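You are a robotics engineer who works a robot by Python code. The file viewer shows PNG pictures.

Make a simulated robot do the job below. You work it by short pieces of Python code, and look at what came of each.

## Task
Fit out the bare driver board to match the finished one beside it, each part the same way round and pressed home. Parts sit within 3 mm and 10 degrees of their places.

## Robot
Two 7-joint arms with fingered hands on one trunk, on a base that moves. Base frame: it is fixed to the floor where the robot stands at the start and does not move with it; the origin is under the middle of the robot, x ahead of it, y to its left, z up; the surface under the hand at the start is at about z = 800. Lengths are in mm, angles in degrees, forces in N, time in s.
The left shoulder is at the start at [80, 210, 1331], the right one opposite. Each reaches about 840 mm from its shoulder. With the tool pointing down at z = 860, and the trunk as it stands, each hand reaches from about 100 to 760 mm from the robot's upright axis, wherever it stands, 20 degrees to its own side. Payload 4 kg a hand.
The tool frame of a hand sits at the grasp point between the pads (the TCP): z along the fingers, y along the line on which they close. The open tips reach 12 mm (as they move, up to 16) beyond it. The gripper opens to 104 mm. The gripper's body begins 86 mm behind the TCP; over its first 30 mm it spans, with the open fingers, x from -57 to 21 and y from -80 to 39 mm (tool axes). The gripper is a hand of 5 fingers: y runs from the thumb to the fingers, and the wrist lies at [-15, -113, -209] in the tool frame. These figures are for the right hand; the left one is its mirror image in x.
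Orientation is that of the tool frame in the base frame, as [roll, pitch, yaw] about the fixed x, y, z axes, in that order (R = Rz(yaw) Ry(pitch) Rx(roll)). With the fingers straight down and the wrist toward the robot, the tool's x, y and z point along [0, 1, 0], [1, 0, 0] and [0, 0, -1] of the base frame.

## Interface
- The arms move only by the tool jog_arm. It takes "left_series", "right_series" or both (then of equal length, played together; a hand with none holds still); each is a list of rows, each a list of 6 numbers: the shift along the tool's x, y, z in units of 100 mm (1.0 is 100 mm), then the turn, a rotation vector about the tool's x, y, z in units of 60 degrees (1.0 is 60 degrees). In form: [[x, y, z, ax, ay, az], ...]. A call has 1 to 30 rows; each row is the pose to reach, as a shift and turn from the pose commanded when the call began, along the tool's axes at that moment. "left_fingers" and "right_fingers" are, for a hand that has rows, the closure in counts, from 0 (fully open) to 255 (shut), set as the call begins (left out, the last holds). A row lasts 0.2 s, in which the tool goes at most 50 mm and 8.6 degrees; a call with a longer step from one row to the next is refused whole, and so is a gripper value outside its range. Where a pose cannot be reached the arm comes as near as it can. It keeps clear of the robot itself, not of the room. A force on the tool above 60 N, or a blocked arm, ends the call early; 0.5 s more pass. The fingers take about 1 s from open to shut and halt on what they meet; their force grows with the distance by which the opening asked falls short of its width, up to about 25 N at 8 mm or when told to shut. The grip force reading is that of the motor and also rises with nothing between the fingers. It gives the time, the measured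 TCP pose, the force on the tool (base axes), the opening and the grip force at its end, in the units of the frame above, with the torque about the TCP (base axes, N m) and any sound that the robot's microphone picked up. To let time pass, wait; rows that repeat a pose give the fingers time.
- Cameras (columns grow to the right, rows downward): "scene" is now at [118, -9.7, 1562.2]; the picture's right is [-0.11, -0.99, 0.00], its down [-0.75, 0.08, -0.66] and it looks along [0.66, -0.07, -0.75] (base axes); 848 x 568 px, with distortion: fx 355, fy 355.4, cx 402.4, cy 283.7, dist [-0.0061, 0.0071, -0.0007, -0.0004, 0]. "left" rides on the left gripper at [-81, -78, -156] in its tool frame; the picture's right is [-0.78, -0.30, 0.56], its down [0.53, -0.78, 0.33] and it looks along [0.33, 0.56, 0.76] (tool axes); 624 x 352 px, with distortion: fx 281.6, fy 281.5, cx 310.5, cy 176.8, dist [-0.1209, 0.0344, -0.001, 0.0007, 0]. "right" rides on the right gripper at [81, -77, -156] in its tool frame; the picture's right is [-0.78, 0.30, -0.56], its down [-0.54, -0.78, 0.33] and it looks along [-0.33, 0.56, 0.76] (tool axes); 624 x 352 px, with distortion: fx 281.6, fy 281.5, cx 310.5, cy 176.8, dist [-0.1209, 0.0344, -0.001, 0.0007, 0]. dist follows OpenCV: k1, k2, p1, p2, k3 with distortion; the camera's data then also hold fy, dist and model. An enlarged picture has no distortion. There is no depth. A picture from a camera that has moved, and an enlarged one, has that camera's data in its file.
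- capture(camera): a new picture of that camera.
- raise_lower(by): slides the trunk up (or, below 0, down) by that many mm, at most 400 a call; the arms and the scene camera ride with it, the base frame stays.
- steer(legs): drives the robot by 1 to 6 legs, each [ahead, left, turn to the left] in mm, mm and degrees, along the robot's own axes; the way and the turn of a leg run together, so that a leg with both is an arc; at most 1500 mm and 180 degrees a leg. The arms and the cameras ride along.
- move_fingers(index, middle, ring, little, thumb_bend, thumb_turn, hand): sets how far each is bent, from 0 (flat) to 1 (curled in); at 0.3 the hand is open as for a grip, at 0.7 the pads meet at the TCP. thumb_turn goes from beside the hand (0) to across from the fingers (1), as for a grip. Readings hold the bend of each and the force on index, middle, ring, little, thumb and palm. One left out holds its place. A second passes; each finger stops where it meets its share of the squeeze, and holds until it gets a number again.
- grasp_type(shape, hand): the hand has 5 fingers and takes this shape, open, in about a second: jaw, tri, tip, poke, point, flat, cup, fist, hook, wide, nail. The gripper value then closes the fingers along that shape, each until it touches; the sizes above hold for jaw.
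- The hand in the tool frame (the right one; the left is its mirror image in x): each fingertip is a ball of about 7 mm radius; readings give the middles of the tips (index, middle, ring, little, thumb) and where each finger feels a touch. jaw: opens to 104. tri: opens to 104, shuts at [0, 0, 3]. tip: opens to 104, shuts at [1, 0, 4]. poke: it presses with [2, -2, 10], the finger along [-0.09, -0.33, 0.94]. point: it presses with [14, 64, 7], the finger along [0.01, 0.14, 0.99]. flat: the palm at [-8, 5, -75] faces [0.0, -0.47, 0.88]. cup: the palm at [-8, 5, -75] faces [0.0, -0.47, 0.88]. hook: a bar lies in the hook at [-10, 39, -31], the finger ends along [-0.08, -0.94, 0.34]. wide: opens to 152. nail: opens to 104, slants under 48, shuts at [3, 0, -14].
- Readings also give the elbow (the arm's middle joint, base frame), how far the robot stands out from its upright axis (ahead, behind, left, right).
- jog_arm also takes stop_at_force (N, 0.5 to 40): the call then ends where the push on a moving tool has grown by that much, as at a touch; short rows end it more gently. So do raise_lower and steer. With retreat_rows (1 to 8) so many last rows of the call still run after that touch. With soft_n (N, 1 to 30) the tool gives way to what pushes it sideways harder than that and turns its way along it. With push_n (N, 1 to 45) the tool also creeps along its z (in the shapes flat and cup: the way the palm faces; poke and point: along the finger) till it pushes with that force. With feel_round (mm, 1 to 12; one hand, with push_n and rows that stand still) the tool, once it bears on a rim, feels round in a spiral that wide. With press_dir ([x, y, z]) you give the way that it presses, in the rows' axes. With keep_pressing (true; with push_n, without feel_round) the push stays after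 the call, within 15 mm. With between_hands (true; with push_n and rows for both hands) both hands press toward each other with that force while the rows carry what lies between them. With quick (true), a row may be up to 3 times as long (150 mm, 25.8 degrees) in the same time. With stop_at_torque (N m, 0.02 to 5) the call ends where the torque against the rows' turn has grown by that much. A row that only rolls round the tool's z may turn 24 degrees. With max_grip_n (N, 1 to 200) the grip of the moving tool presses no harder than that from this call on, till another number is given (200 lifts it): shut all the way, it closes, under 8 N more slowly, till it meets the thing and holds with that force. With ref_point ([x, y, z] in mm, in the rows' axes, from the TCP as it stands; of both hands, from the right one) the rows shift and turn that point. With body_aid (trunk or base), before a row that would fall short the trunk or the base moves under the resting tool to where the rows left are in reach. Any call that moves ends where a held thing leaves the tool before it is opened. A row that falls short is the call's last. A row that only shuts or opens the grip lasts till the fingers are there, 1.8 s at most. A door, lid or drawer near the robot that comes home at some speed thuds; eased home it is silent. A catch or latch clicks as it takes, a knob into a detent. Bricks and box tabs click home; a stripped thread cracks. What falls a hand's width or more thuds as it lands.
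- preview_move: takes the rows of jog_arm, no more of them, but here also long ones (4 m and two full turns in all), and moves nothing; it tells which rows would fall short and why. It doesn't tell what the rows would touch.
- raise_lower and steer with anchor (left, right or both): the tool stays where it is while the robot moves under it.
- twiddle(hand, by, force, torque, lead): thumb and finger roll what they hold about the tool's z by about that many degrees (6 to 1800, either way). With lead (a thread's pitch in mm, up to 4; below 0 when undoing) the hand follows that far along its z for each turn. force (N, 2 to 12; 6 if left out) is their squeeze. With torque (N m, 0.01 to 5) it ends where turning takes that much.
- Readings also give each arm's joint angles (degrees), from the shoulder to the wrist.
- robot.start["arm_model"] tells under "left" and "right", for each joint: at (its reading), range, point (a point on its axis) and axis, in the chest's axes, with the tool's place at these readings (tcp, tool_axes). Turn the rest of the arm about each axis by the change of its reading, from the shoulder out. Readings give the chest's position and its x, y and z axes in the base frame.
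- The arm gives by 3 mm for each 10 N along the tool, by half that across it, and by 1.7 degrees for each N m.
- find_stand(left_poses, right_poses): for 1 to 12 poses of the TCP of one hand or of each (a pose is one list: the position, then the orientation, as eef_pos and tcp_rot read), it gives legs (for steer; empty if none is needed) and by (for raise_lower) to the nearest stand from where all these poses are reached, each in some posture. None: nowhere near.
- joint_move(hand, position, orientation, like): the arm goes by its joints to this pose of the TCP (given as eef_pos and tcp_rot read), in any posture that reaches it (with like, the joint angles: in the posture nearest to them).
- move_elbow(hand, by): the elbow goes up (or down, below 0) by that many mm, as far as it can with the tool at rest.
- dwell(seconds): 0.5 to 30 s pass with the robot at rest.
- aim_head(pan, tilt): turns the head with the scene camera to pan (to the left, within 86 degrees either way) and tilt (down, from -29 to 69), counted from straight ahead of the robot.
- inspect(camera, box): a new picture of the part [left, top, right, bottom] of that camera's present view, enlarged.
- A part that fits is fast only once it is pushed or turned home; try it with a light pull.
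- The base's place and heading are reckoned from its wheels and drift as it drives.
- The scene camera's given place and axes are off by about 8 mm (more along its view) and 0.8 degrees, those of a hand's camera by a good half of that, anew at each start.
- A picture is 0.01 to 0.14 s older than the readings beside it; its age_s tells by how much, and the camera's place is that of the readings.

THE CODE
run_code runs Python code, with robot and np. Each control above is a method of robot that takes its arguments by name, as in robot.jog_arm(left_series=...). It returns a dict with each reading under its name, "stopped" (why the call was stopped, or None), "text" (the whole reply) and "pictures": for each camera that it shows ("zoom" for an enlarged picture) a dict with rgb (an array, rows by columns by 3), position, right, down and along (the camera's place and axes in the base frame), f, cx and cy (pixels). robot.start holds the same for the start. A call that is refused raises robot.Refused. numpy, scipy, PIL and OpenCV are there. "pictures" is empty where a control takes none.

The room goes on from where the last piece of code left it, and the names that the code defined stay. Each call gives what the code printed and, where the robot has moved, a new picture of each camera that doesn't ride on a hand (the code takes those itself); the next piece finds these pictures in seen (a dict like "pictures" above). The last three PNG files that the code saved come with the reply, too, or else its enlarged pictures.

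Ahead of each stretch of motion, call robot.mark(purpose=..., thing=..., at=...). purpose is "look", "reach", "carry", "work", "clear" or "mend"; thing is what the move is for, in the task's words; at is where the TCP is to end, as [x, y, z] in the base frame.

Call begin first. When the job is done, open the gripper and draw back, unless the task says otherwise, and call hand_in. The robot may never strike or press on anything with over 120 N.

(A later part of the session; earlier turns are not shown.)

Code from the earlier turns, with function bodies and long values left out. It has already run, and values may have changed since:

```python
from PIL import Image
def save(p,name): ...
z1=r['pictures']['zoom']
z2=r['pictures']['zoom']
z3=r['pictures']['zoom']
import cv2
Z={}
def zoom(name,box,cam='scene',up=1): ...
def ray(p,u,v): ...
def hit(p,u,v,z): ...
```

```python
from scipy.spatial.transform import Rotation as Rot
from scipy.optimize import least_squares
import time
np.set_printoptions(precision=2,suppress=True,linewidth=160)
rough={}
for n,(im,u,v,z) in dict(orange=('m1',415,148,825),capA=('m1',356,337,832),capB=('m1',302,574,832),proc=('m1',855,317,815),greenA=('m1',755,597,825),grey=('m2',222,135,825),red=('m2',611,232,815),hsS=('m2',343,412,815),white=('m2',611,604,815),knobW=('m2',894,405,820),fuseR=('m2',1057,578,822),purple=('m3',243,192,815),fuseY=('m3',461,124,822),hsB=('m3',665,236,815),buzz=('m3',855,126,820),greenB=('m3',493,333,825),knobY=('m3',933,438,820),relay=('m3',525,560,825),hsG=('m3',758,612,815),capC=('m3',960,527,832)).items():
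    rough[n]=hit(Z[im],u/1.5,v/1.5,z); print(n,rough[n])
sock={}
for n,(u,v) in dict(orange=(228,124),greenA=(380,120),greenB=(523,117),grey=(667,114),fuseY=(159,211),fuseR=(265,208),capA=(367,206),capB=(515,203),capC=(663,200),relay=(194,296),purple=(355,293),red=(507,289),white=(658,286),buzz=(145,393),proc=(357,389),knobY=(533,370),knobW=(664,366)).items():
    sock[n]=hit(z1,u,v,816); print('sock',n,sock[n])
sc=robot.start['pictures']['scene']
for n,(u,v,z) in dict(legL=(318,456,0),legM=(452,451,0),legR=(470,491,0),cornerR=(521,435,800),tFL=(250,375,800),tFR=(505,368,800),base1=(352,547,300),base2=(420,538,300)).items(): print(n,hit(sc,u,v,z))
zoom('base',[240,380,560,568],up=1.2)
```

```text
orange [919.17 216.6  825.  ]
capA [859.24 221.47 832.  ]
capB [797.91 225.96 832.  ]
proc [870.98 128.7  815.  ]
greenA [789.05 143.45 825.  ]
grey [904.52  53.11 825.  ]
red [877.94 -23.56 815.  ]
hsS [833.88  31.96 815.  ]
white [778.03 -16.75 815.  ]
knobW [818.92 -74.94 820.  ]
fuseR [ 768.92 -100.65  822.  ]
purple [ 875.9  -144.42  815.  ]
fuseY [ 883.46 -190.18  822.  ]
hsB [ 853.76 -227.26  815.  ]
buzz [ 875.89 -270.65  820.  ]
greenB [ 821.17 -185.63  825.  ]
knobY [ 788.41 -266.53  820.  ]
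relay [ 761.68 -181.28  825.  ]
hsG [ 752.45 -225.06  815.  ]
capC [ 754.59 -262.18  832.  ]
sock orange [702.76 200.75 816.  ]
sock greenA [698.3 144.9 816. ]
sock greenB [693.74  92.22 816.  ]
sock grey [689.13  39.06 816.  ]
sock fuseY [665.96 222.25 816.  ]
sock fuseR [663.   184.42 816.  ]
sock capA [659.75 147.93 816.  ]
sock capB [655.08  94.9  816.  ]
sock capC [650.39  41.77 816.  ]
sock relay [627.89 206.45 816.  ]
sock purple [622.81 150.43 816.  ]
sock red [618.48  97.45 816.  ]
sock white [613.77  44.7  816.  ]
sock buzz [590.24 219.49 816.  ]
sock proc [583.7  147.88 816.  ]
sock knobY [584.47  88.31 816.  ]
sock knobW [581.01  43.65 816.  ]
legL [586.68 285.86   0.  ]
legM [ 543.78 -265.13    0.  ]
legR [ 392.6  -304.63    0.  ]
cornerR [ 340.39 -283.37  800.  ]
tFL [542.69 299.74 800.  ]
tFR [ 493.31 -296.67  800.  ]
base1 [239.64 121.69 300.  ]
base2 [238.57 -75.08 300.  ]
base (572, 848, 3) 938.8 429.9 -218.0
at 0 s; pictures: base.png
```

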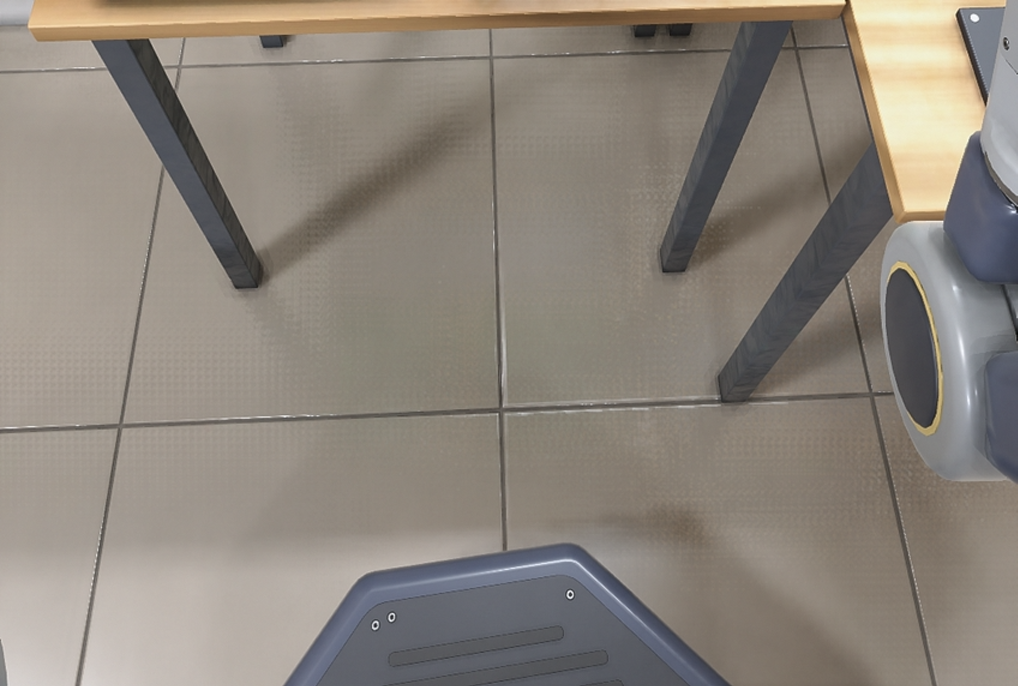

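```python
AM=robot.start['arm_model']
def rodr(a,t):
    a=np.asarray(a,float); K=np.array([[0,-a[2],a[1]],[a[2],0,-a[0]],[-a[1],a[0],0]]); return np.eye(3)+np.sin(t)*K+(1-np.cos(t))*K@K
for h in AM:
    m=AM[h]; m['A']=np.array(m['axis'],float); m['A']/=np.linalg.norm(m['A'],axis=1)[:,None]; m['P']=np.array(m['point'],float); m['lo']=np.array(m['range'])[:,0]; m['hi']=np.array(m['range'])[:,1]
    U,_,Vt=np.linalg.svd(np.array(m['tool_axes']).T); m['R0']=U@Vt
def fk(h,q):
    m=AM[h]; R=np.eye(3); t=np.zeros(3); ax=[];pt=[]
    for i in range(7):
        ax.append(R@m['A'][i]); pt.append(R@m['P'][i]+t)
        Ri=rodr(m['A'][i],np.radians(q[i]-m['at'][i])); ti=m['P'][i]-Ri@m['P'][i]
        t=R@ti+t; R=R@Ri
    return R@np.array(m['tcp'])+t, R@m['R0'], np.array(ax), np.array(pt)
def Rtool(phi):
    c,s=np.cos(np.radians(phi)),np.sin(np.radians(phi)); return np.array([[-s,c,0],[c,s,0],[0,0,-1.]])
def ik(h,p,R,q0,it=60,center=0.3):
    m=AM[h]; q=np.array(q0,float); mid=(m['lo']+m['hi'])/2; half=(m['hi']-m['lo'])/2
    for k in range(it):
        pp,RR,ax,pt=fk(h,q); e=np.r_[(p-pp)/200,Rot.from_matrix(R@RR.T).as_rotvec()]
        J=np.vstack([np.cross(ax,pp-pt).T/200,ax.T]); Ji=J.T@np.linalg.inv(J@J.T+1e-3*np.eye(6))
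        x=(q-mid)/half; g=-center*x**5*0.5
        dq=Ji@e+(np.eye(7)-Ji@J)@g*(k<it-8)
        n=np.abs(dq).max(); dq*=min(1,0.3/n) if n>0 else 1
        q=np.clip(q+np.degrees(dq),m['lo'],m['hi'])
    pp,RR,ax,pt=fk(h,q); err=np.linalg.norm(p-pp)+np.degrees(Rot.from_matrix(R@RR.T).magnitude())
    return q,err,np.minimum(q-m['lo'],m['hi']-q).min(),pt
def yawrange(h,pc):
    out={}
    q,err,mg,pt=ik(h,pc,Rtool(0),AM[h]['at']); q00=q
    for sg in (1,-1):
        q=q00
        for a in range(0,181,15):
            q,err,mg,pt=ik(h,pc,Rtool(sg*a),q,it=25)
            out[sg*a]=(err<1.5 and mg>3,pt[3][2])
    return ''.join(('#' if out[a][0] else '.') + ('|' if a in(-15,0) else '') for a in range(-180,181,15)), min([v[1] for v in out.values() if v[0]]+[0])
t0=time.time()
for (bx,by,bz) in [(280,20,1331),(280,20,1231)]:
    print(bx,by,bz)
    for h,pts in [('left',[rough['orange'],rough['greenA'],rough['grey'],rough['white'],sock['orange'],sock['greenA'],sock['grey'],sock['buzz'],sock['knobW']]),('right',[rough['red'],rough['purple'],rough['buzz'],rough['capC'],sock['orange'],sock['grey'],sock['purple'],sock['buzz'],sock['knobW']])]:
        for p in pts:
            s,ez=yawrange(h,np.array([p[0]-bx,p[1]-by,825-bz])); print(h,p[:2].round(),s,round(ez+bz))
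print(time.time()-t0)
```

```text
280 20 1331
left [919. 217.] .........###|#|####........ 1071
left [789. 143.] ....########|#|########.... 1032
left [905.  53.] ........####|#|##.......... 1080
left [778. -17.] ....########|#|#####....... 1041
left [703. 201.] ############|#|############ 1031
left [698. 145.] ############|#|###########. 1031
left [689.  39.] ############|#|#########... 1031
left [590. 219.] ....########|#|#########... 1046
left [581.  44.] ############|#|####....###. 1031
right [878. -24.] .........###|#|#####....... 1063
right [ 876. -144.] .......#####|#|#####....... 1050
right [ 876. -271.] ......######|#|####........ 1052
right [ 755. -262.] .###########|#|##########.. 1031
right [703. 201.] ..........##|#|########.... 1057
right [689.  39.] ....########|#|############ 1031
right [623. 150.] ......######|#|###########. 1032
right [590. 219.] .........###|#|##########.. 1041
right [581.  44.] ..###...####|#|############ 1031
280 20 1231
left [919. 217.] .......#####|#|######...... 973
left [789. 143.] ############|#|##########.. 934
left [905.  53.] .......#####|#|####........ 981
left [778. -17.] ...#########|#|######...... 945
left [703. 201.] ############|#|#####..##### 931
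left [698. 145.] ############|#|####..###### 931
left [689.  39.] ############|#|####.######. 931
left [590. 219.] ###....#####|#|#########... 938
left [581.  44.] ##..########|#|##....###### 931
right [878. -24.] .......#####|#|######...... 966
right [ 876. -144.] .....#######|#|######...... 954
right [ 876. -271.] ....########|#|#####....... 956
right [ 755. -262.] ############|#|############ 931
right [703. 201.] ........####|#|#########... 959
right [689.  39.] ..##########|#|############ 931
right [623. 150.] ....########|#|############ 933
right [590. 219.] .......#####|#|############ 943
right [581.  44.] .#####....##|#|############ 931
21.980780601501465
at 0 s; pictures: none, as the robot has not moved
```

```python
import pickle
last=dict(robot.start)
def pose(r,h): return np.array(r[h+'_eef_pos'],float), Rot.from_euler('xyz',r[h+'_tcp_rot'],degrees=True).as_matrix()
SH={}
SZ={'scene':(848,568),'left':(624,352),'right':(624,352)}
def shot(name,cam,box,k=6.0):
    # mosaic of enlarged pictures as one pinhole picture
    W,H=SZ[cam]; tw,th=W/k,H/k
    l,t,r_,b=box; l=max(0,l);t=max(0,t);r_=min(W,r_);b=min(H,b)
    nx=max(1,int(np.ceil((r_-l-tw)/(tw*0.85)))+1); ny=max(1,int(np.ceil((b-t-th)/(th*0.85)))+1)
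    xs=np.linspace(l,r_-tw,nx) if nx>1 else [np.clip((l+r_-tw)/2,0,W-tw)]
    ys=np.linspace(t,b-th,ny) if ny>1 else [np.clip((t+b-th)/2,0,H-th)]
    T=[robot.inspect(camera=cam,box=[int(round(x)),int(round(y)),min(W,int(round(x+tw))),min(H,int(round(y+th)))])['pictures']['zoom'] for y in ys for x in xs]
    if len(T)==1: P=dict(T[0])
    else:
        f=max(p['f'] for p in T)
        x0=min(-p['cx']/p['f'] for p in T); x1=max((p['rgb'].shape[1]-p['cx'])/p['f'] for p in T)
        y0=min(-p['cy']/p['f'] for p in T); y1=max((p['rgb'].shape[0]-p['cy'])/p['f'] for p in T)
        w,h=int((x1-x0)*f),int((y1-y0)*f); cx,cy=-x0*f,-y0*f
        acc=np.zeros((h,w,3),np.float32); ws=np.zeros((h,w),np.float32)
        for p in T:
            s=f/p['f']; M=np.array([[s,0,cx-s*p['cx']],[0,s,cy-s*p['cy']]]); hh,ww=p['rgb'].shape[:2]
            wt=(np.minimum(np.arange(hh)+1,hh-np.arange(hh))[:,None]*np.minimum(np.arange(ww)+1,ww-np.arange(ww))[None,:]).astype(np.float32)**2
            wi=cv2.warpAffine(wt,M,(w,h)); acc+=cv2.warpAffine(p['rgb'].astype(np.float32),M,(w,h),flags=cv2.INTER_CUBIC,borderMode=cv2.BORDER_REPLICATE)*wi[...,None]; ws+=wi
        P=dict(T[0]); P.update(rgb=np.clip(acc/np.maximum(ws,1e-6)[...,None],0,255).astype(np.uint8),f=f,cx=cx,cy=cy)
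    P['cam']=cam; P['name']=name; P['epoch']=EPOCH; P['read']={k:v for k,v in last.items() if k not in('pictures','arm_model','text')}
    SH[name]=P; return P
EPOCH=0
t0=time.time()
for n,c,b in [('S0','scene',[262,238,492,372]),('L0','left',[300,0,624,205]),('R0','right',[0,0,340,245])]:
    p=shot(n,c,b,k=6 if c=='scene' else 4); print(n,p['rgb'].shape,p['f'],time.time()-t0)
print(robot.inspect(camera='left',box=[300,0,404,59]).keys())
print(robot.find_stand(left_poses=[[919,217,825,180,0,-5],[905,53,825,180,0,85],[590,219,825,180,0,85]],right_poses=[[876,-271,825,180,0,85],[876,-144,815,180,0,135],[623,150,825,180,0,265]])['text'])
```

```text
S0 (806, 1384, 3) 2134.2 6.15315318107605
L0 (888, 1405, 3) 1081.5 12.57157039642334
R0 (1069, 1482, 3) 1085.9 21.14277148246765
dict_keys(['stopped', 'text', '5.24 times; it has an f, cx and cy of its own', 'pictures'])
legs: [[375.0, 0.0, 0.0]]
by: -100.0
at 0 s; pictures: scene, 043_zoom.png, 044_zoom.png, 045_zoom.png
```

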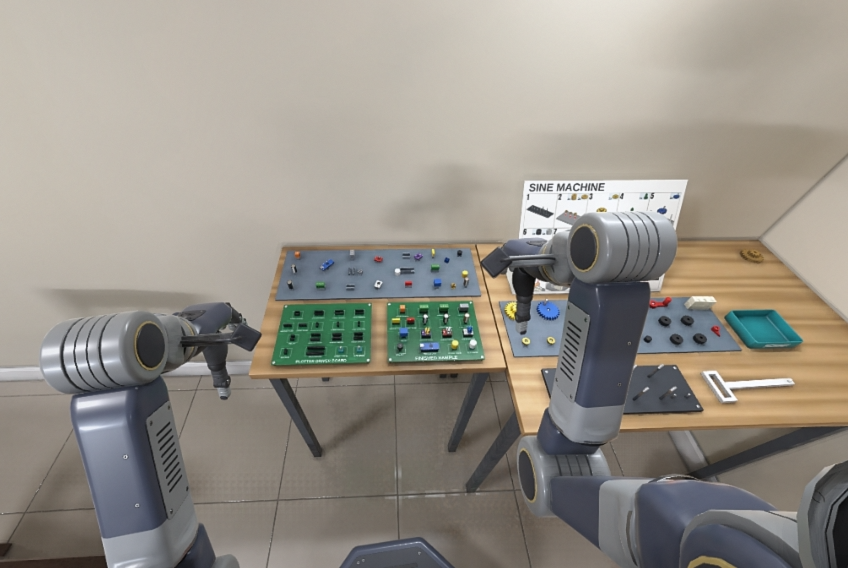

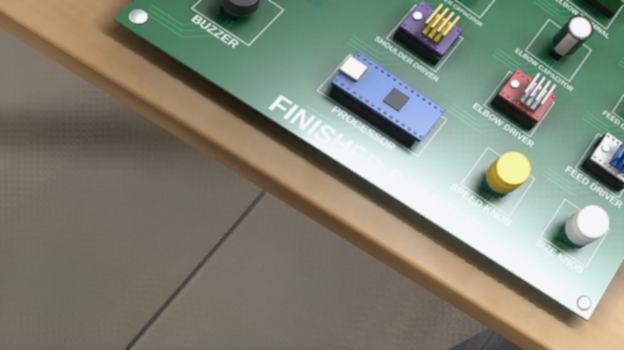

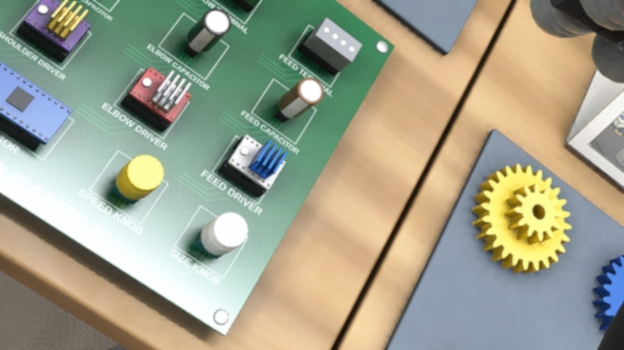

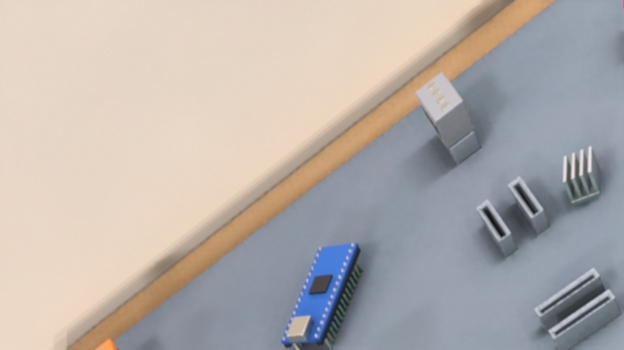

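```python
def tiny():
    Image.fromarray(np.zeros((8,8,3),np.uint8)).save('t.png')
def upd(r):
    global last
    last=r; return r
robot.mark(purpose='reach',thing='loose parts and the bare driver board',at=[777,251,964])
r=upd(robot.steer(legs=[[345,40,0]])); print(r['stopped'],r['robot x, y, heading'],r['text'][:200])
if r['stopped'] is None:
    r=upd(robot.raise_lower(by=-100)); print(r['text'])
EPOCH=1
```

```text
None [339.2, 37.1, -0.2] time: 3.1
left_eef_pos: [773.0, 247.0, 1064.3]
left_tcp_rot: [-179.8, -0.1, 89.8]
left_force: [-0.2, 0.2, 0.7]
left_wrist_torque: [0.0, 0.0, -0.02]
left_gripper_width: 103.8
left_gripper_force: 0.1
le
time: 4.9
left_eef_pos: [771.7, 246.3, 965.9]
left_tcp_rot: [-179.8, -0.1, 89.8]
left_force: [0.5, 0.1, -0.4]
left_wrist_torque: [0.01, 0.07, 0.02]
left_gripper_width: 103.8
left_gripper_force: 0.0
left_shape: jaw
left_bend: [0.3, 0.3, 0.3, 0.3, 0.3, 0.97]
left_finger forces: [0.0, 0.0, 0.0, 0.0, 0.0, 0.0]
left_fingertips: [[-4.7, 58.0, 3.3], [10.3, 59.3, 4.7], [28.0, 60.2, -0.2], [43.5, 56.7, -19.2], [-0.1, -58.6, 1.6]]
left_joint angles: [3.9, 14.2, 0.2, 124.1, 2.4, -101.4, -2.8]
left_elbow: [473.1, 247.3, 935.5]
right_eef_pos: [793.6, -188.0, 1023.4]
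right_tcp_rot: [-179.8, 0.0, 89.7]
right_force: [0.7, 0.4, 0.1]
right_wrist_torque: [0.0, 0.01, 0.0]
right_gripper_width: 103.6
right_gripper_force: 0.0
right_shape: jaw
right_bend: [0.3, 0.3, 0.3, 0.3, 0.3, 0.97]
right_finger forces: [0.0, 0.0, 0.1, 0.0, 0.0, 0.1]
right_fingertips: [[6.0, 58.8, 2.7], [-10.6, 59.1, 3.6], [-28.3, 59.5, -0.1], [-43.0, 57.2, -19.9], [0.3, -59.0, 2.1]]
right_joint angles: [7.7, 29.5, -1.7, 120.8, 4.8, -113.3, -2.5]
right_elbow: [547.9, -193.5, 963.6]
trunk travel left (down, up): [-606.0, 234.0]
robot x, y, heading: [339.2, 37.1, -0.2]
stands out: [532.0, 270.0, 279.0, 286.0]
chest position: [341.2, 35.9, 1233.9]
chest axes: [[1.0, -0.0035, -0.0019], [0.0035, 1.0, 0.0001], [0.0019, -0.0001, 1.0]]
head pan, tilt: [-6.5, 48.5]
at 5 s; pictures: scene
```

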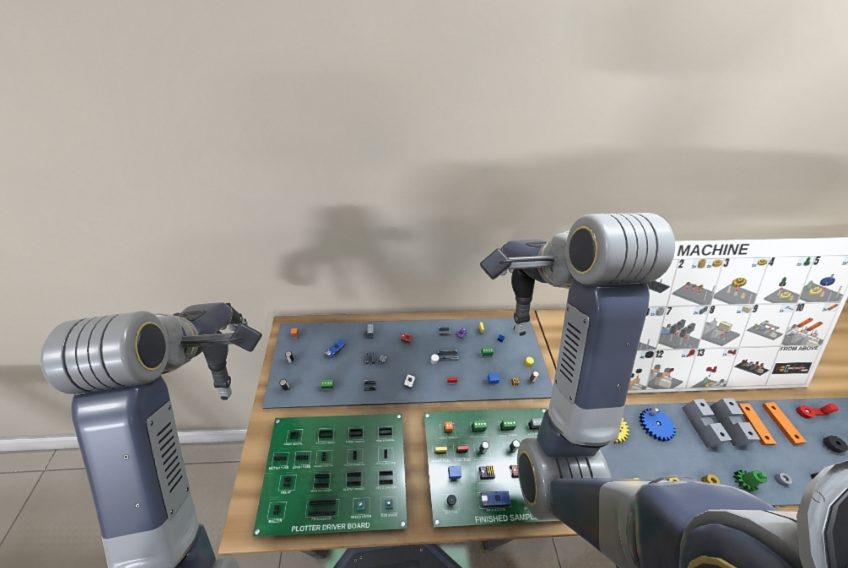

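```python
p=shot('S1','scene',[245,305,560,545]); print(p['rgb'].shape,p['f'],p['position'])
def view(P,box=None,s=1.0,name='v.png',grid=0):
    im=P['rgb'] if isinstance(P,dict) else P
    if box is not None:
        l,t,r_,b=[int(x) for x in box]; pad=max(0,-l,-t,r_-im.shape[1],b-im.shape[0]); im=cv2.copyMakeBorder(im,pad,pad,pad,pad,cv2.BORDER_CONSTANT)[t+pad:b+pad,l+pad:r_+pad]
    im=cv2.resize(im,None,fx=s,fy=s,interpolation=cv2.INTER_CUBIC if s>1 else cv2.INTER_AREA)
    if name: Image.fromarray(im).save(name)
    return im
view(p,s=0.75,name='S1.png')
for c in ['left','right']:
    q=robot.capture(camera=c)['pictures'][c]; Image.fromarray(cv2.resize(q['rgb'],None,fx=1.5,fy=1.5,interpolation=cv2.INTER_CUBIC)).save(c+'.png')
```

```text
(1445, 1896, 3) 2132.9 [ 456.    26.2 1465.1]
at 5 s; pictures: S1.png, left.png, right.png
```

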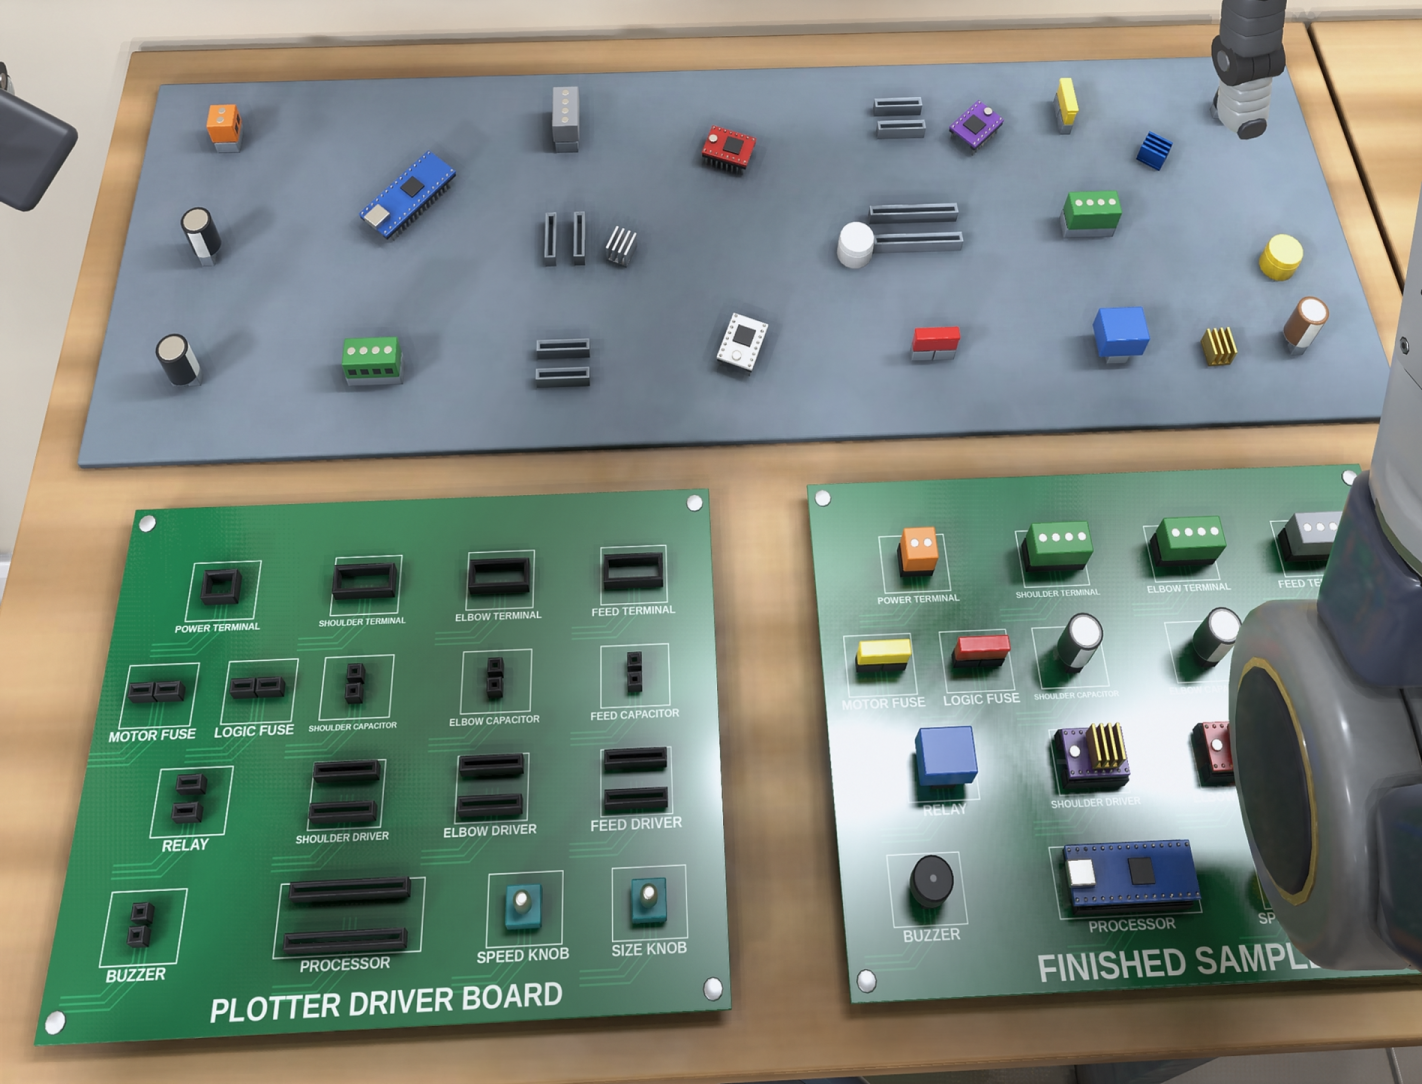

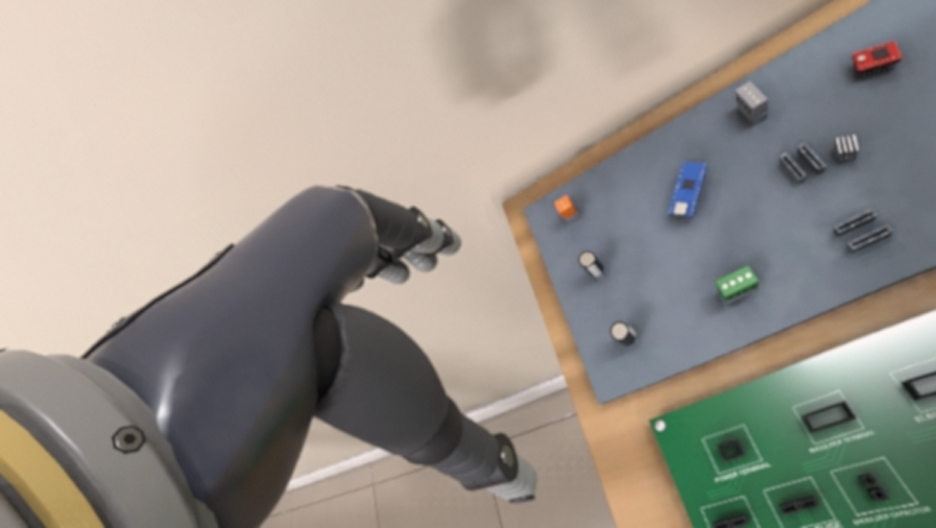

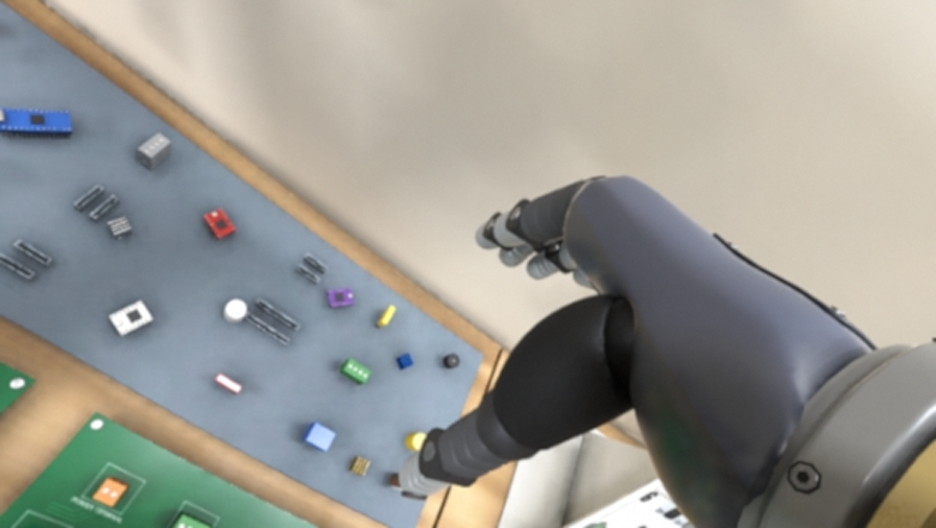

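```python
p=shot('L1','left',[320,0,624,352],k=4); p=shot('R1','right',[0,30,345,352],k=4)
def T_(R,t): 
    T=np.eye(4); T[:3,:3]=R; T[:3,3]=t; return T
def inv(T): return T_(T[:3,:3].T,-T[:3,:3].T@T[:3,3])
def Rz(a): return Rot.from_euler('z',a,degrees=True).as_matrix()
def dT(x): return T_(Rot.from_rotvec(np.radians(x[3:6])).as_matrix(),x[:3])
def vec(T): return np.r_[T[:3,3],np.degrees(Rot.from_matrix(T[:3,:3]).as_rotvec())]
def app(T,X): return np.asarray(X,float)@T[:3,:3].T+T[:3,3]
def camnom(P):
    U,_,Vt=np.linalg.svd(np.array([P['right'],P['down'],P['along']]).T); return T_(U@Vt,P['position'])
def proj(P,X,T=None):
    c=app(inv(P['T'] if T is None else T),X); return np.stack([P['cx']+P['f']*c[...,0]/c[...,2],P['cy']+P['f']*c[...,1]/c[...,2]],-1)
def unproj(P,uv,z,T=None):
    T=P['T'] if T is None else T; uv=np.asarray(uv,float)
    d=np.stack([(uv[...,0]-P['cx'])/P['f'],(uv[...,1]-P['cy'])/P['f'],np.ones(uv.shape[:-1])],-1)@T[:3,:3].T
    return T[:3,3]+d*((z-T[2,3])/d[...,2])[...,None]
def ortho(P,x0,x1,y0,y1,z,res,T=None,img=None):
    xs=x0+np.arange(int(round((x1-x0)/res))+1)*res; ys=y1-np.arange(int(round((y1-y0)/res))+1)*res
    X,Y=np.meshgrid(xs,ys); uv=proj(P,np.stack([X,Y,np.full_like(X,z)],-1),T).astype(np.float32)
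    return cv2.remap(P['rgb'] if img is None else img,uv[...,0],uv[...,1],cv2.INTER_CUBIC if img is None else cv2.INTER_LINEAR)
TBW=T_(Rz(-94.9),[639,129,808])   # table frame -> base
for n,P in SH.items(): P['T']=inv(TBW)@camnom(P)
ims=[ortho(SH[n],-130,400,-100,100,0,0.8) for n in ['S0','S1','L0','R0','L1','R1']]
view(np.vstack([np.hstack(ims[0:2]),np.hstack(ims[2:4]),np.hstack(ims[4:6])]));
```

```text
at 5 s; pictures: v.png
```

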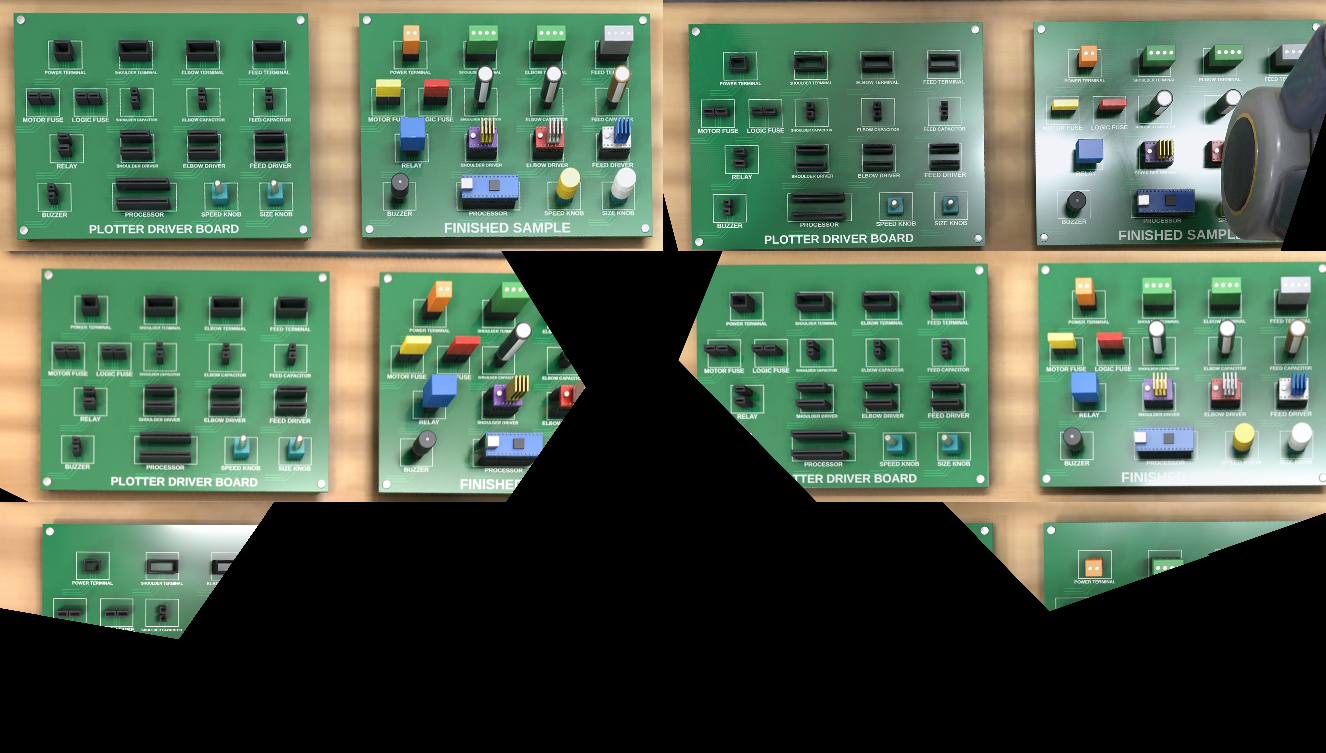

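```python
F={}
def addf(n,ref,uv,z,hw,hh,plane=False):
    P=SH[ref]; F[n]=dict(X=unproj(P,uv,z),ref=ref,uv=np.array(uv,float),hw=hw,hh=hh,plane=plane)
lab=dict(power=(217,627),shT=(362,622),elT=(498,616),feT=(633,610),mf=(152,735),lf=(254,731),shC=(352,727),elC=(494,720),feC=(634,714),rel=(186,845),shD=(342,838),elD=(490,830),feD=(636,824),buz=(136,974),pro=(345,964),spk=(523,955),szk=(649,949),t1=(260,1009),t2=(390,1003),t3=(515,996),
  s_power=(918,598),s_shT=(1057,593),s_mf=(884,703),s_lf=(981,699),s_buz=(932,934),s_pro=(1132,925),s_t1=(1100,966))
for n,uv in lab.items(): addf('lab_'+n,'S1',np.array(uv)/0.75,0,(15 if n not in('rel','buz','s_buz') else 10),2.6 if n[-2:] not in('t1','t2','t3') else 5,plane=True)
for n,uv in dict(a=(147,523),b=(694,503),c=(713,989),d=(55,1022),e=(822,498),f=(866,980)).items(): addf('scr_'+n,'S1',np.array(uv)/0.75,0.5,4.5,4.5)
for n,(uv,z,hw,hh) in dict(orange=((222,116),17,5,5),capA=((197,221),24,5.5,5.5),capB=((173,348),24,5.5,5.5),proc=((412,187),5,7,7),usb=((377,216),8,5,5),greenA=((370,351),17,10,4.5),grey=((566,106),17,4.5,10),red=((729,146),5,8,6),hsS=((621,240),5,5,5),white=((741,342),5,6,8),knobW=((855,238),10,7.5,7.5),purple=((976,121),5,7,7),greenB=((1095,203),17,10,4.5),relay=((1123,324),18,10,8),capC=((1312,309),24,5.5,5.5),knobY=((1284,250),10,7.5,7.5),
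   h1=((564,234),2,9,11),h2=((563,358),2,11,9),h3=((900,113),2,11,9),s_or=((920,543),22,5,5),s_gr=((1060,537),22,10,4.5),s_cap=((1084,629),28,5.5,5.5),s_buz=((933,878),17,6,6),s_chip=((1141,870),12,7,7)).items(): addf('p_'+n,'S1',np.array(uv)/0.75,z,hw,hh)
def hp(im,res,s=3.0):
    im=im.astype(np.float32); return im-cv2.GaussianBlur(im,(0,0),s/res)
def subpix(c):
    _,mx,_,(j,i)=cv2.minMaxLoc(c)
    if 0<i<c.shape[0]-1 and 0<j<c.shape[1]-1:
        dx=0.5*(c[i,j-1]-c[i,j+1])/(c[i,j-1]-2*c[i,j]+c[i,j+1]); dy=0.5*(c[i-1,j]-c[i+1,j])/(c[i-1,j]-2*c[i,j]+c[i+1,j]); return j+dx,i+dy,mx
    return j,i,0
def match(f,P,search,res=0.2,grow=0):
    X=f['X']; R=SH[f['ref']]; Xr=unproj(R,f['uv'],X[2]); hw,hh=round((f['hw']+grow)/res)*res,round((f['hh']+grow)/res)*res; search=round(search/res)*res
    c=proj(P,np.array([X+[a*hw,b*hh,0] for a in(-1,1) for b in(-1,1)])); H,W=P['rgb'].shape[:2]
    if app(inv(P['T']),X)[2]<20 or c.min()<0 or c[:,0].max()>W or c[:,1].max()>H: return None
    m=int(round(2/res)); mm=m*res
    t=hp(ortho(R,Xr[0]-hw-mm,Xr[0]+hw+mm,Xr[1]-hh-mm,Xr[1]+hh+mm,X[2],res),res)[m:-m,m:-m]
    s=hp(ortho(P,X[0]-hw-search,X[0]+hw+search,X[1]-hh-search,X[1]+hh+search,X[2],res),res)
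    cc=cv2.matchTemplate(s,np.ascontiguousarray(t),cv2.TM_CCOEFF_NORMED); j,i,mx=subpix(cc)
    d=np.array([j*res-search,search-i*res,0]); return proj(P,X+d),mx,d[:2]
for n in ['S0','L0','R0','L1','R1']:
    print(n,[(k,m[2].round(0).tolist(),round(m[1],2)) for k,f in F.items() for m in [match(f,SH[n],30,res=0.4,grow=2)] if m and m[1]>0.6])
tiny()
```

```text
S0 [('lab_power', [-10.0, 9.0], 0.9), ('lab_shT', [-9.0, 8.0], 0.83), ('lab_elT', [-9.0, 8.0], 0.82), ('lab_feT', [-9.0, 8.0], 0.85), ('lab_mf', [-10.0, 9.0], 0.87), ('lab_lf', [-10.0, 9.0], 0.82), ('lab_shC', [-10.0, 8.0], 0.83), ('lab_elC', [-9.0, 8.0], 0.73), ('lab_feC', [-9.0, 7.0], 0.77), ('lab_rel', [-10.0, 9.0], 0.87), ('lab_shD', [-10.0, 8.0], 0.81), ('lab_elD', [-9.0, 8.0], 0.79), ('lab_feD', [-9.0, 7.0], 0.84), ('lab_buz', [-10.0, 9.0], 0.86), ('lab_pro', [-10.0, 8.0], 0.89), ('lab_spk', [-9.0, 8.0], 0.8), ('lab_szk', [-9.0, 7.0], 0.83), ('lab_t1', [-10.0, 8.0], 0.95), ('lab_t2', [-10.0, 8.0], 0.95), ('lab_t3', [-9.0, 8.0], 0.92), ('lab_s_power', [-9.0, 7.0], 0.77), ('lab_s_lf', [-9.0, 6.0], 0.66), ('lab_s_buz', [-9.0, 6.0], 0.84), ('lab_s_pro', [-9.0, 6.0], 0.8), ('lab_s_t1', [-9.0, 6.0], 0.84), ('scr_a', [-10.0, 9.0], 0.96), ('scr_b', [-9.0, 7.0], 0.93), ('scr_c', [-9.0, 7.0], 0.75), ('scr_d', [-10.0, 9.0], 0.93), ('scr_e', [-9.0, 7.0], 0.83), ('scr_f', [-9.0, 6.0], 0.68), ('p_orange', [-9.0, 9.0], 0.91), ('p_capA', [-10.0, 10.0], 0.94), ('p_capB', [-10.0, 10.0], 0.92), ('p_proc', [-9.0, 9.0], 0.89), ('p_usb', [-9.0, 9.0], 0.81), ('p_greenA', [-9.0, 8.0], 0.91), ('p_grey', [-9.0, 8.0], 0.79), ('p_red', [-9.0, 8.0], 0.83), ('p_hsS', [-9.0, 8.0], 0.94), ('p_white', [-9.0, 8.0], 0.9), ('p_knobW', [-9.0, 7.0], 0.78), ('p_purple', [-9.0, 7.0], 0.85), ('p_greenB', [-8.0, 6.0], 0.92), ('p_relay', [-8.0, 6.0],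 0.77), ('p_capC', [-8.0, 6.0], 0.81), ('p_knobY', [-8.0, 5.0], 0.82), ('p_h1', [-9.0, 8.0], 0.93), ('p_h2', [-9.0, 8.0], 0.75), ('p_h3', [-9.0, 7.0], 0.85), ('p_s_or', [-9.0, 7.0], 0.81), ('p_s_gr', [-9.0, 7.0], 0.88), ('p_s_cap', [-9.0, 7.0], 0.76), ('p_s_chip', [-9.0, 7.0], 0.6)]
L0 [('lab_power', [11.0, 6.0], 0.7), ('lab_shT', [10.0, 5.0], 0.69), ('lab_elT', [9.0, 4.0], 0.69), ('lab_feT', [8.0, 3.0], 0.65), ('lab_mf', [10.0, 7.0], 0.7), ('lab_lf', [10.0, 6.0], 0.69), ('lab_shC', [9.0, 5.0], 0.7), ('lab_elC', [8.0, 4.0], 0.68), ('lab_feC', [7.0, 4.0], 0.68), ('lab_rel', [9.0, 7.0], 0.76), ('lab_shD', [8.0, 6.0], 0.72), ('lab_elD', [7.0, 5.0], 0.76), ('lab_feD', [6.0, 4.0], 0.8), ('lab_buz', [9.0, 8.0], 0.74), ('lab_pro', [7.0, 7.0], 0.71), ('lab_spk', [6.0, 5.0], 0.68), ('lab_szk', [5.0, 5.0], 0.7), ('lab_t1', [7.0, 7.0], 0.84), ('lab_t2', [7.0, 6.0], 0.84), ('lab_t3', [6.0, 6.0], 0.8), ('lab_s_power', [6.0, 1.0], 0.68), ('lab_s_mf', [6.0, 2.0], 0.61), ('lab_s_buz', [4.0, 3.0], 0.67), ('lab_s_pro', [4.0, 1.0], 0.73), ('lab_s_t1', [3.0, 2.0], 0.71), ('scr_a', [13.0, 6.0], 0.91), ('scr_b', [8.0, 2.0], 0.87), ('scr_c', [5.0, 4.0], 0.75), ('scr_d', [9.0, 9.0], 0.95), ('scr_e', [8.0, 1.0], 0.84), ('scr_f', [4.0, 3.0], 0.73), ('p_orange', [16.0, 1.0], 0.77), ('p_capA', [15.0, 3.0], 0.77), ('p_capB', [13.0, 4.0], 0.76), ('p_proc', [14.0, 2.0], 0.83), ('p_usb', [14.0, 2.0], 0.77), ('p_greenA', [12.0, 3.0], 0.84), ('p_grey', [12.0, -1.0], 0.67), ('p_red', [12.0, -1.0], 0.7), ('p_hsS', [11.0, 1.0], 0.89), ('p_white', [9.0, 1.0], 0.85), ('p_h1', [12.0, 1.0], 0.84), ('p_h2', [10.0, 2.0], 0.65), ('p_s_or', [6.0, 1.0], 0.83), ('p_s_cap', [6.0, 2.0], 0.83), ('p_s_chip', [4.0, 2.0], 0.65)]
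R0 [('lab_power', [5.0, 9.0], 0.76), ('lab_shT', [4.0, 8.0], 0.78), ('lab_elT', [4.0, 8.0], 0.74), ('lab_feT', [3.0, 8.0], 0.71), ('lab_lf', [4.0, 9.0], 0.81), ('lab_shC', [4.0, 9.0], 0.76), ('lab_elC', [3.0, 8.0], 0.75), ('lab_feC', [3.0, 8.0], 0.72), ('lab_shD', [4.0, 9.0], 0.81), ('lab_elD', [3.0, 9.0], 0.79), ('lab_feD', [3.0, 8.0], 0.83), ('lab_pro', [3.0, 9.0], 0.82), ('lab_spk', [3.0, 9.0], 0.76), ('lab_szk', [2.0, 8.0], 0.79), ('lab_t2', [3.0, 9.0], 0.89), ('lab_t3', [3.0, 9.0], 0.88), ('lab_s_power', [3.0, 8.0], 0.78), ('lab_s_mf', [3.0, 8.0], 0.62), ('lab_s_lf', [3.0, 8.0], 0.67), ('lab_s_buz', [2.0, 8.0], 0.8), ('scr_b', [4.0, 8.0], 0.89), ('scr_c', [2.0, 8.0], 0.68), ('scr_e', [4.0, 8.0], 0.79), ('p_proc', [5.0, 8.0], 0.83), ('p_greenA', [5.0, 8.0], 0.86), ('p_grey', [5.0, 7.0], 0.73), ('p_red', [4.0, 8.0], 0.78), ('p_hsS', [4.0, 8.0], 0.88), ('p_white', [4.0, 8.0], 0.86), ('p_knobW', [5.0, 8.0], 0.73), ('p_purple', [5.0, 9.0], 0.77), ('p_greenB', [5.0, 8.0], 0.86), ('p_relay', [5.0, 8.0], 0.7), ('p_capC', [5.0, 8.0], 0.77), ('p_knobY', [6.0, 8.0], 0.79), ('p_h1', [5.0, 8.0], 0.86), ('p_h2', [4.0, 8.0], 0.73), ('p_h3', [5.0, 8.0], 0.75), ('p_s_or', [3.0, 8.0], 0.73), ('p_s_gr', [3.0, 8.0], 0.86), ('p_s_cap', [2.0, 8.0], 0.75)]
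L1 [('lab_power', [12.0, 2.0], 0.88), ('lab_shT', [11.0, 1.0], 0.83), ('scr_a', [14.0, 2.0], 0.95), ('p_orange', [17.0, -1.0], 0.89), ('p_capA', [16.0, -0.0], 0.9), ('p_capB', [15.0, 1.0], 0.87), ('p_proc', [15.0, -2.0], 0.85), ('p_usb', [15.0, -1.0], 0.88), ('p_greenA', [13.0, 0.0], 0.89), ('p_grey', [14.0, -3.0], 0.87), ('p_red', [14.0, -3.0], 0.82), ('p_hsS', [13.0, -2.0], 0.95), ('p_h1', [13.0, -2.0], 0.85), ('p_h2', [12.0, -1.0], 0.83)]
R1 [('lab_s_power', [8.0, 1.0], 0.76), ('scr_e', [8.0, 1.0], 0.89), ('p_proc', [8.0, 1.0], 0.92), ('p_grey', [9.0, 1.0], 0.93), ('p_red', [9.0, 1.0], 0.88), ('p_hsS', [8.0, 1.0], 0.93), ('p_white', [8.0, 1.0], 0.9), ('p_knobW', [9.0, 2.0], 0.81), ('p_purple', [10.0, 2.0], 0.91), ('p_greenB', [10.0, 2.0], 0.94), ('p_relay', [10.0, 1.0], 0.67), ('p_h1', [9.0, 1.0], 0.86), ('p_h3', [10.0, 2.0], 0.91), ('p_s_or', [8.0, 0.0], 0.76)]
at 5 s; pictures: t.png
```

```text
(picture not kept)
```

```python
from scipy.sparse import lil_matrix
OBS={}
def collect(n,search,res,grow,thr):
    o={}
    for k,f in F.items():
        if f.get('gone',1e9)<=SH[n]['read']['time']: continue
        if f['ref']==n: o[k]=f['uv']; continue
        m=match(f,SH[n],search,res=res,grow=grow)
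        if m and m[1]>thr: o[k]=m[0]
    OBS[n]=o; return o
CAL=dict(TBW=TBW,E={c:np.zeros(6) for c in SZ},e0=np.zeros(3))
def predict(P):
    N=camnom(P)
    if P['epoch']==0: e=CAL['e0']; N=T_(Rz(e[2]),[e[0],e[1],0])@N
    return inv(CAL['TBW'])@N@dT(CAL['E'][P['cam']])
def BA(names,sp=0.7,sr=0.12,verbose=True):
    cnt={}
    for n in names:
        for k in OBS[n]: cnt[k]=cnt.get(k,0)+1
    keys=[k for k in F if cnt.get(k,0)>=2]; ki={k:i for i,k in enumerate(keys)}; cams=list(SZ)
    T0={n:SH[n]['T'].copy() for n in names}; B0=CAL['TBW'].copy(); NOM={n:camnom(SH[n]) for n in names}
    x0=np.r_[np.zeros(6),np.concatenate([CAL['E'][c] for c in cams]),CAL['e0'],np.zeros(6*len(names)),np.concatenate([F[k]['X'] for k in keys])]
    o=27; pl=np.array([F[k]['plane'] for k in keys]); idx={n:[ki[k] for k in OBS[n] if k in ki] for n in names}; uv={n:np.array([OBS[n][k] for k in OBS[n] if k in ki]) for n in names}
    def unpack(x): return B0@dT(x[:6]),{c:x[6+6*i:12+6*i] for i,c in enumerate(cams)},x[24:27],{n:T0[n]@dT(x[o+6*i:o+6*i+6]) for i,n in enumerate(names)},x[o+6*len(names):].reshape(-1,3)
    def res(x,det=False):
        B,E,e,T,X=unpack(x); r=[];D={}
        for n in names:
            P=SH[n]; dist=app(inv(T[n]),X[idx[n]])[:,2]
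            d=(proj(P,X[idx[n]],T[n])-uv[n])*dist[:,None]/P['f']; dd=(d/0.08).ravel(); r.append(dd/(1+(dd/2)**2)**0.25)
            N=NOM[n] if P['epoch'] else T_(Rz(e[2]),[e[0],e[1],0])@NOM[n]
            v=vec(inv(B@T[n])@N@dT(E[P['cam']])); r.append(v/np.r_[[sp]*3,[sr]*3]); D[n]=(d,v)
        for c in cams: r.append(E[c]/(np.r_[5,5,8,.5,.5,.5] if c=='scene' else np.r_[3,3,4.5,.35,.35,.35]))
        r.append(e/[8,8,0.5]); r.append(X[pl,2]/0.02); r.append(B[2,:2]/np.radians(0.1))
        a,b,c,d=[X[ki['scr_'+s]] for s in 'abcd']; r.append(np.r_[(a+b+c+d)[:2],(b-a+c-d)[1]]/0.01)
        return D if det else np.concatenate(r)
    s=least_squares(res,x0,method='lm',x_scale='jac',max_nfev=20000)
    B,E,e,T,X=unpack(s.x); CAL.update(TBW=B,E=E,e0=e)
    for n in names: SH[n]['T']=T[n]
    for k in keys: F[k]['X']=X[ki[k]].copy()
    if verbose:
        for n,(d,v) in res(s.x,True).items(): print(n,len(d),'med err mm %.3f max %.2f'%(np.median(np.linalg.norm(d,axis=1)),np.abs(d).max()),'pose resid',v)
        print('TBW',vec(B),'e0',e); print(E)
names=['S0','L0','R0','S1','L1','R1']
for n in names: collect(n,30,0.4,2,0.6)
t0=time.time(); BA(names); print(time.time()-t0)
for n in names: collect(n,3,0.15,0,0.6)
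BA(names)
for k,f in F.items():
    if not f['plane']: print(k,f['X'])
tiny()
```

```text
S0 54 med err mm 0.032 max 0.10 pose resid [ 0.1  -0.35 -0.41  0.   -0.01 -0.01]
L0 46 med err mm 0.044 max 0.12 pose resid [ 0.15  0.17  0.05  0.02 -0.03  0.05]
R0 41 med err mm 0.045 max 0.19 pose resid [-0.21 -0.1   0.26 -0.02  0.03 -0.01]
S1 55 med err mm 0.032 max 0.13 pose resid [-0.03  0.37  0.34  0.01 -0.05  0.02]
L1 14 med err mm 0.055 max 0.34 pose resid [-0.14 -0.1   0.05  0.    0.04  0.  ]
R1 14 med err mm 0.046 max 0.21 pose resid [ 0.26  0.03 -0.27  0.04 -0.01 -0.  ]
TBW [631.2  108.23 816.97   0.04   0.02 -94.76] e0 [ 0.77 -3.68  0.06]
{'scene': array([-3.64, -0.72, 10.09, -0.14,  1.09, -0.18]), 'left': array([-0.21, -1.31, -4.22, -0.2 , -0.08, -0.44]), 'right': array([-0.98,  1.38,  0.25, -0.17, -0.15,  0.1 ])}
36.474366903305054
S0 54 med err mm 0.036 max 0.08 pose resid [ 0.11 -0.35 -0.36  0.   -0.02 -0.  ]
L0 45 med err mm 0.026 max 0.13 pose resid [ 0.08  0.23  0.1   0.03 -0.03  0.05]
R0 45 med err mm 0.043 max 0.30 pose resid [-0.17 -0.01  0.32 -0.01  0.01  0.01]
S1 55 med err mm 0.027 max 0.10 pose resid [-0.03  0.36  0.29  0.01 -0.04  0.01]
L1 14 med err mm 0.029 max 0.13 pose resid [-0.06 -0.17 -0.   -0.01  0.04  0.  ]
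R1 15 med err mm 0.045 max 0.08 pose resid [ 0.22 -0.07 -0.33  0.02  0.01 -0.02]
TBW [631.2  108.49 816.66   0.05   0.   -94.78] e0 [ 0.62 -3.61  0.06]
{'scene': array([-3.66, -0.8 ,  9.95, -0.14,  1.08, -0.17]), 'left': array([-0.36, -1.16, -4.12, -0.18, -0.08, -0.44]), 'right': array([-0.82,  1.48,  0.51, -0.15, -0.19,  0.12])}
scr_a [-108.45   81.5     0.65]
scr_b [108.05  81.41   0.47]
scr_c [108.51 -81.41   0.58]
scr_d [-108.1  -81.5    0.7]
scr_e [159.7   81.52   0.43]
scr_f [160.04 -80.96   0.36]
p_orange [-103.99  262.76   16.4 ]
p_capA [-103.78  203.05   24.35]
p_capB [-103.78  144.     24.33]
p_proc [-15.23 228.39   5.83]
p_usb [-29.08 212.2    8.66]
p_greenA [-24.63 143.7   16.38]
p_grey [ 54.83 263.2   16.49]
p_red [130.47 245.51   5.96]
p_hsS [ 79.77 198.03   5.83]
p_white [130.62 147.6    5.64]
p_knobW [184.07 193.93   8.81]
p_purple [248.33 255.78   5.77]
p_greenB [292.7  203.72  16.14]
p_relay [292.65 144.68  16.69]
p_capC [371.98 144.99  24.37]
p_knobY [375.06 181.72   8.23]
p_h1 [ 54.06 204.12   1.92]
p_h2 [ 54.6  144.63   1.95]
p_h3 [213.52 264.08   1.75]
p_s_or [193.36  54.7   22.51]
p_s_gr [247.5   54.94  22.52]
p_s_cap [248.16  18.88  30.56]
p_s_buz [198.95 -62.86  17.  ]
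p_s_chip [256.56 -54.98  13.25]
at 5 s; pictures: t.png
```

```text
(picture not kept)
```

```python
def og(P,cx,cy,z,hw,hh,res,step=5,gain=1.0,label=True):
    im=ortho(P,cx-hw,cx+hw,cy-hh,cy+hh,z,res).copy()
    if gain!=1: im=(255*(im/255.)**(1/gain)).astype(np.uint8)
    for x in np.arange(np.ceil((cx-hw)/step)*step,cx+hw,step):
        j=int(round((x-cx+hw)/res)); cv2.line(im,(j,0),(j,6),(255,255,0),1)
        if label and round(x/step)%2==0: cv2.putText(im,'%g'%x,(j-10,18),0,0.35,(255,255,0),1)
    for y in np.arange(np.ceil((cy-hh)/step)*step,cy+hh,step):
        i=int(round((cy+hh-y)/res)); cv2.line(im,(0,i),(6,i),(255,255,0),1)
        if label and round(y/step)%2==0: cv2.putText(im,'%g'%y,(8,i+4),0,0.35,(255,255,0),1)
    return im
view(og(SH['S1'],0,0,8,120,90,0.2,gain=1.6));
```

```text
at 5 s; pictures: v.png
```

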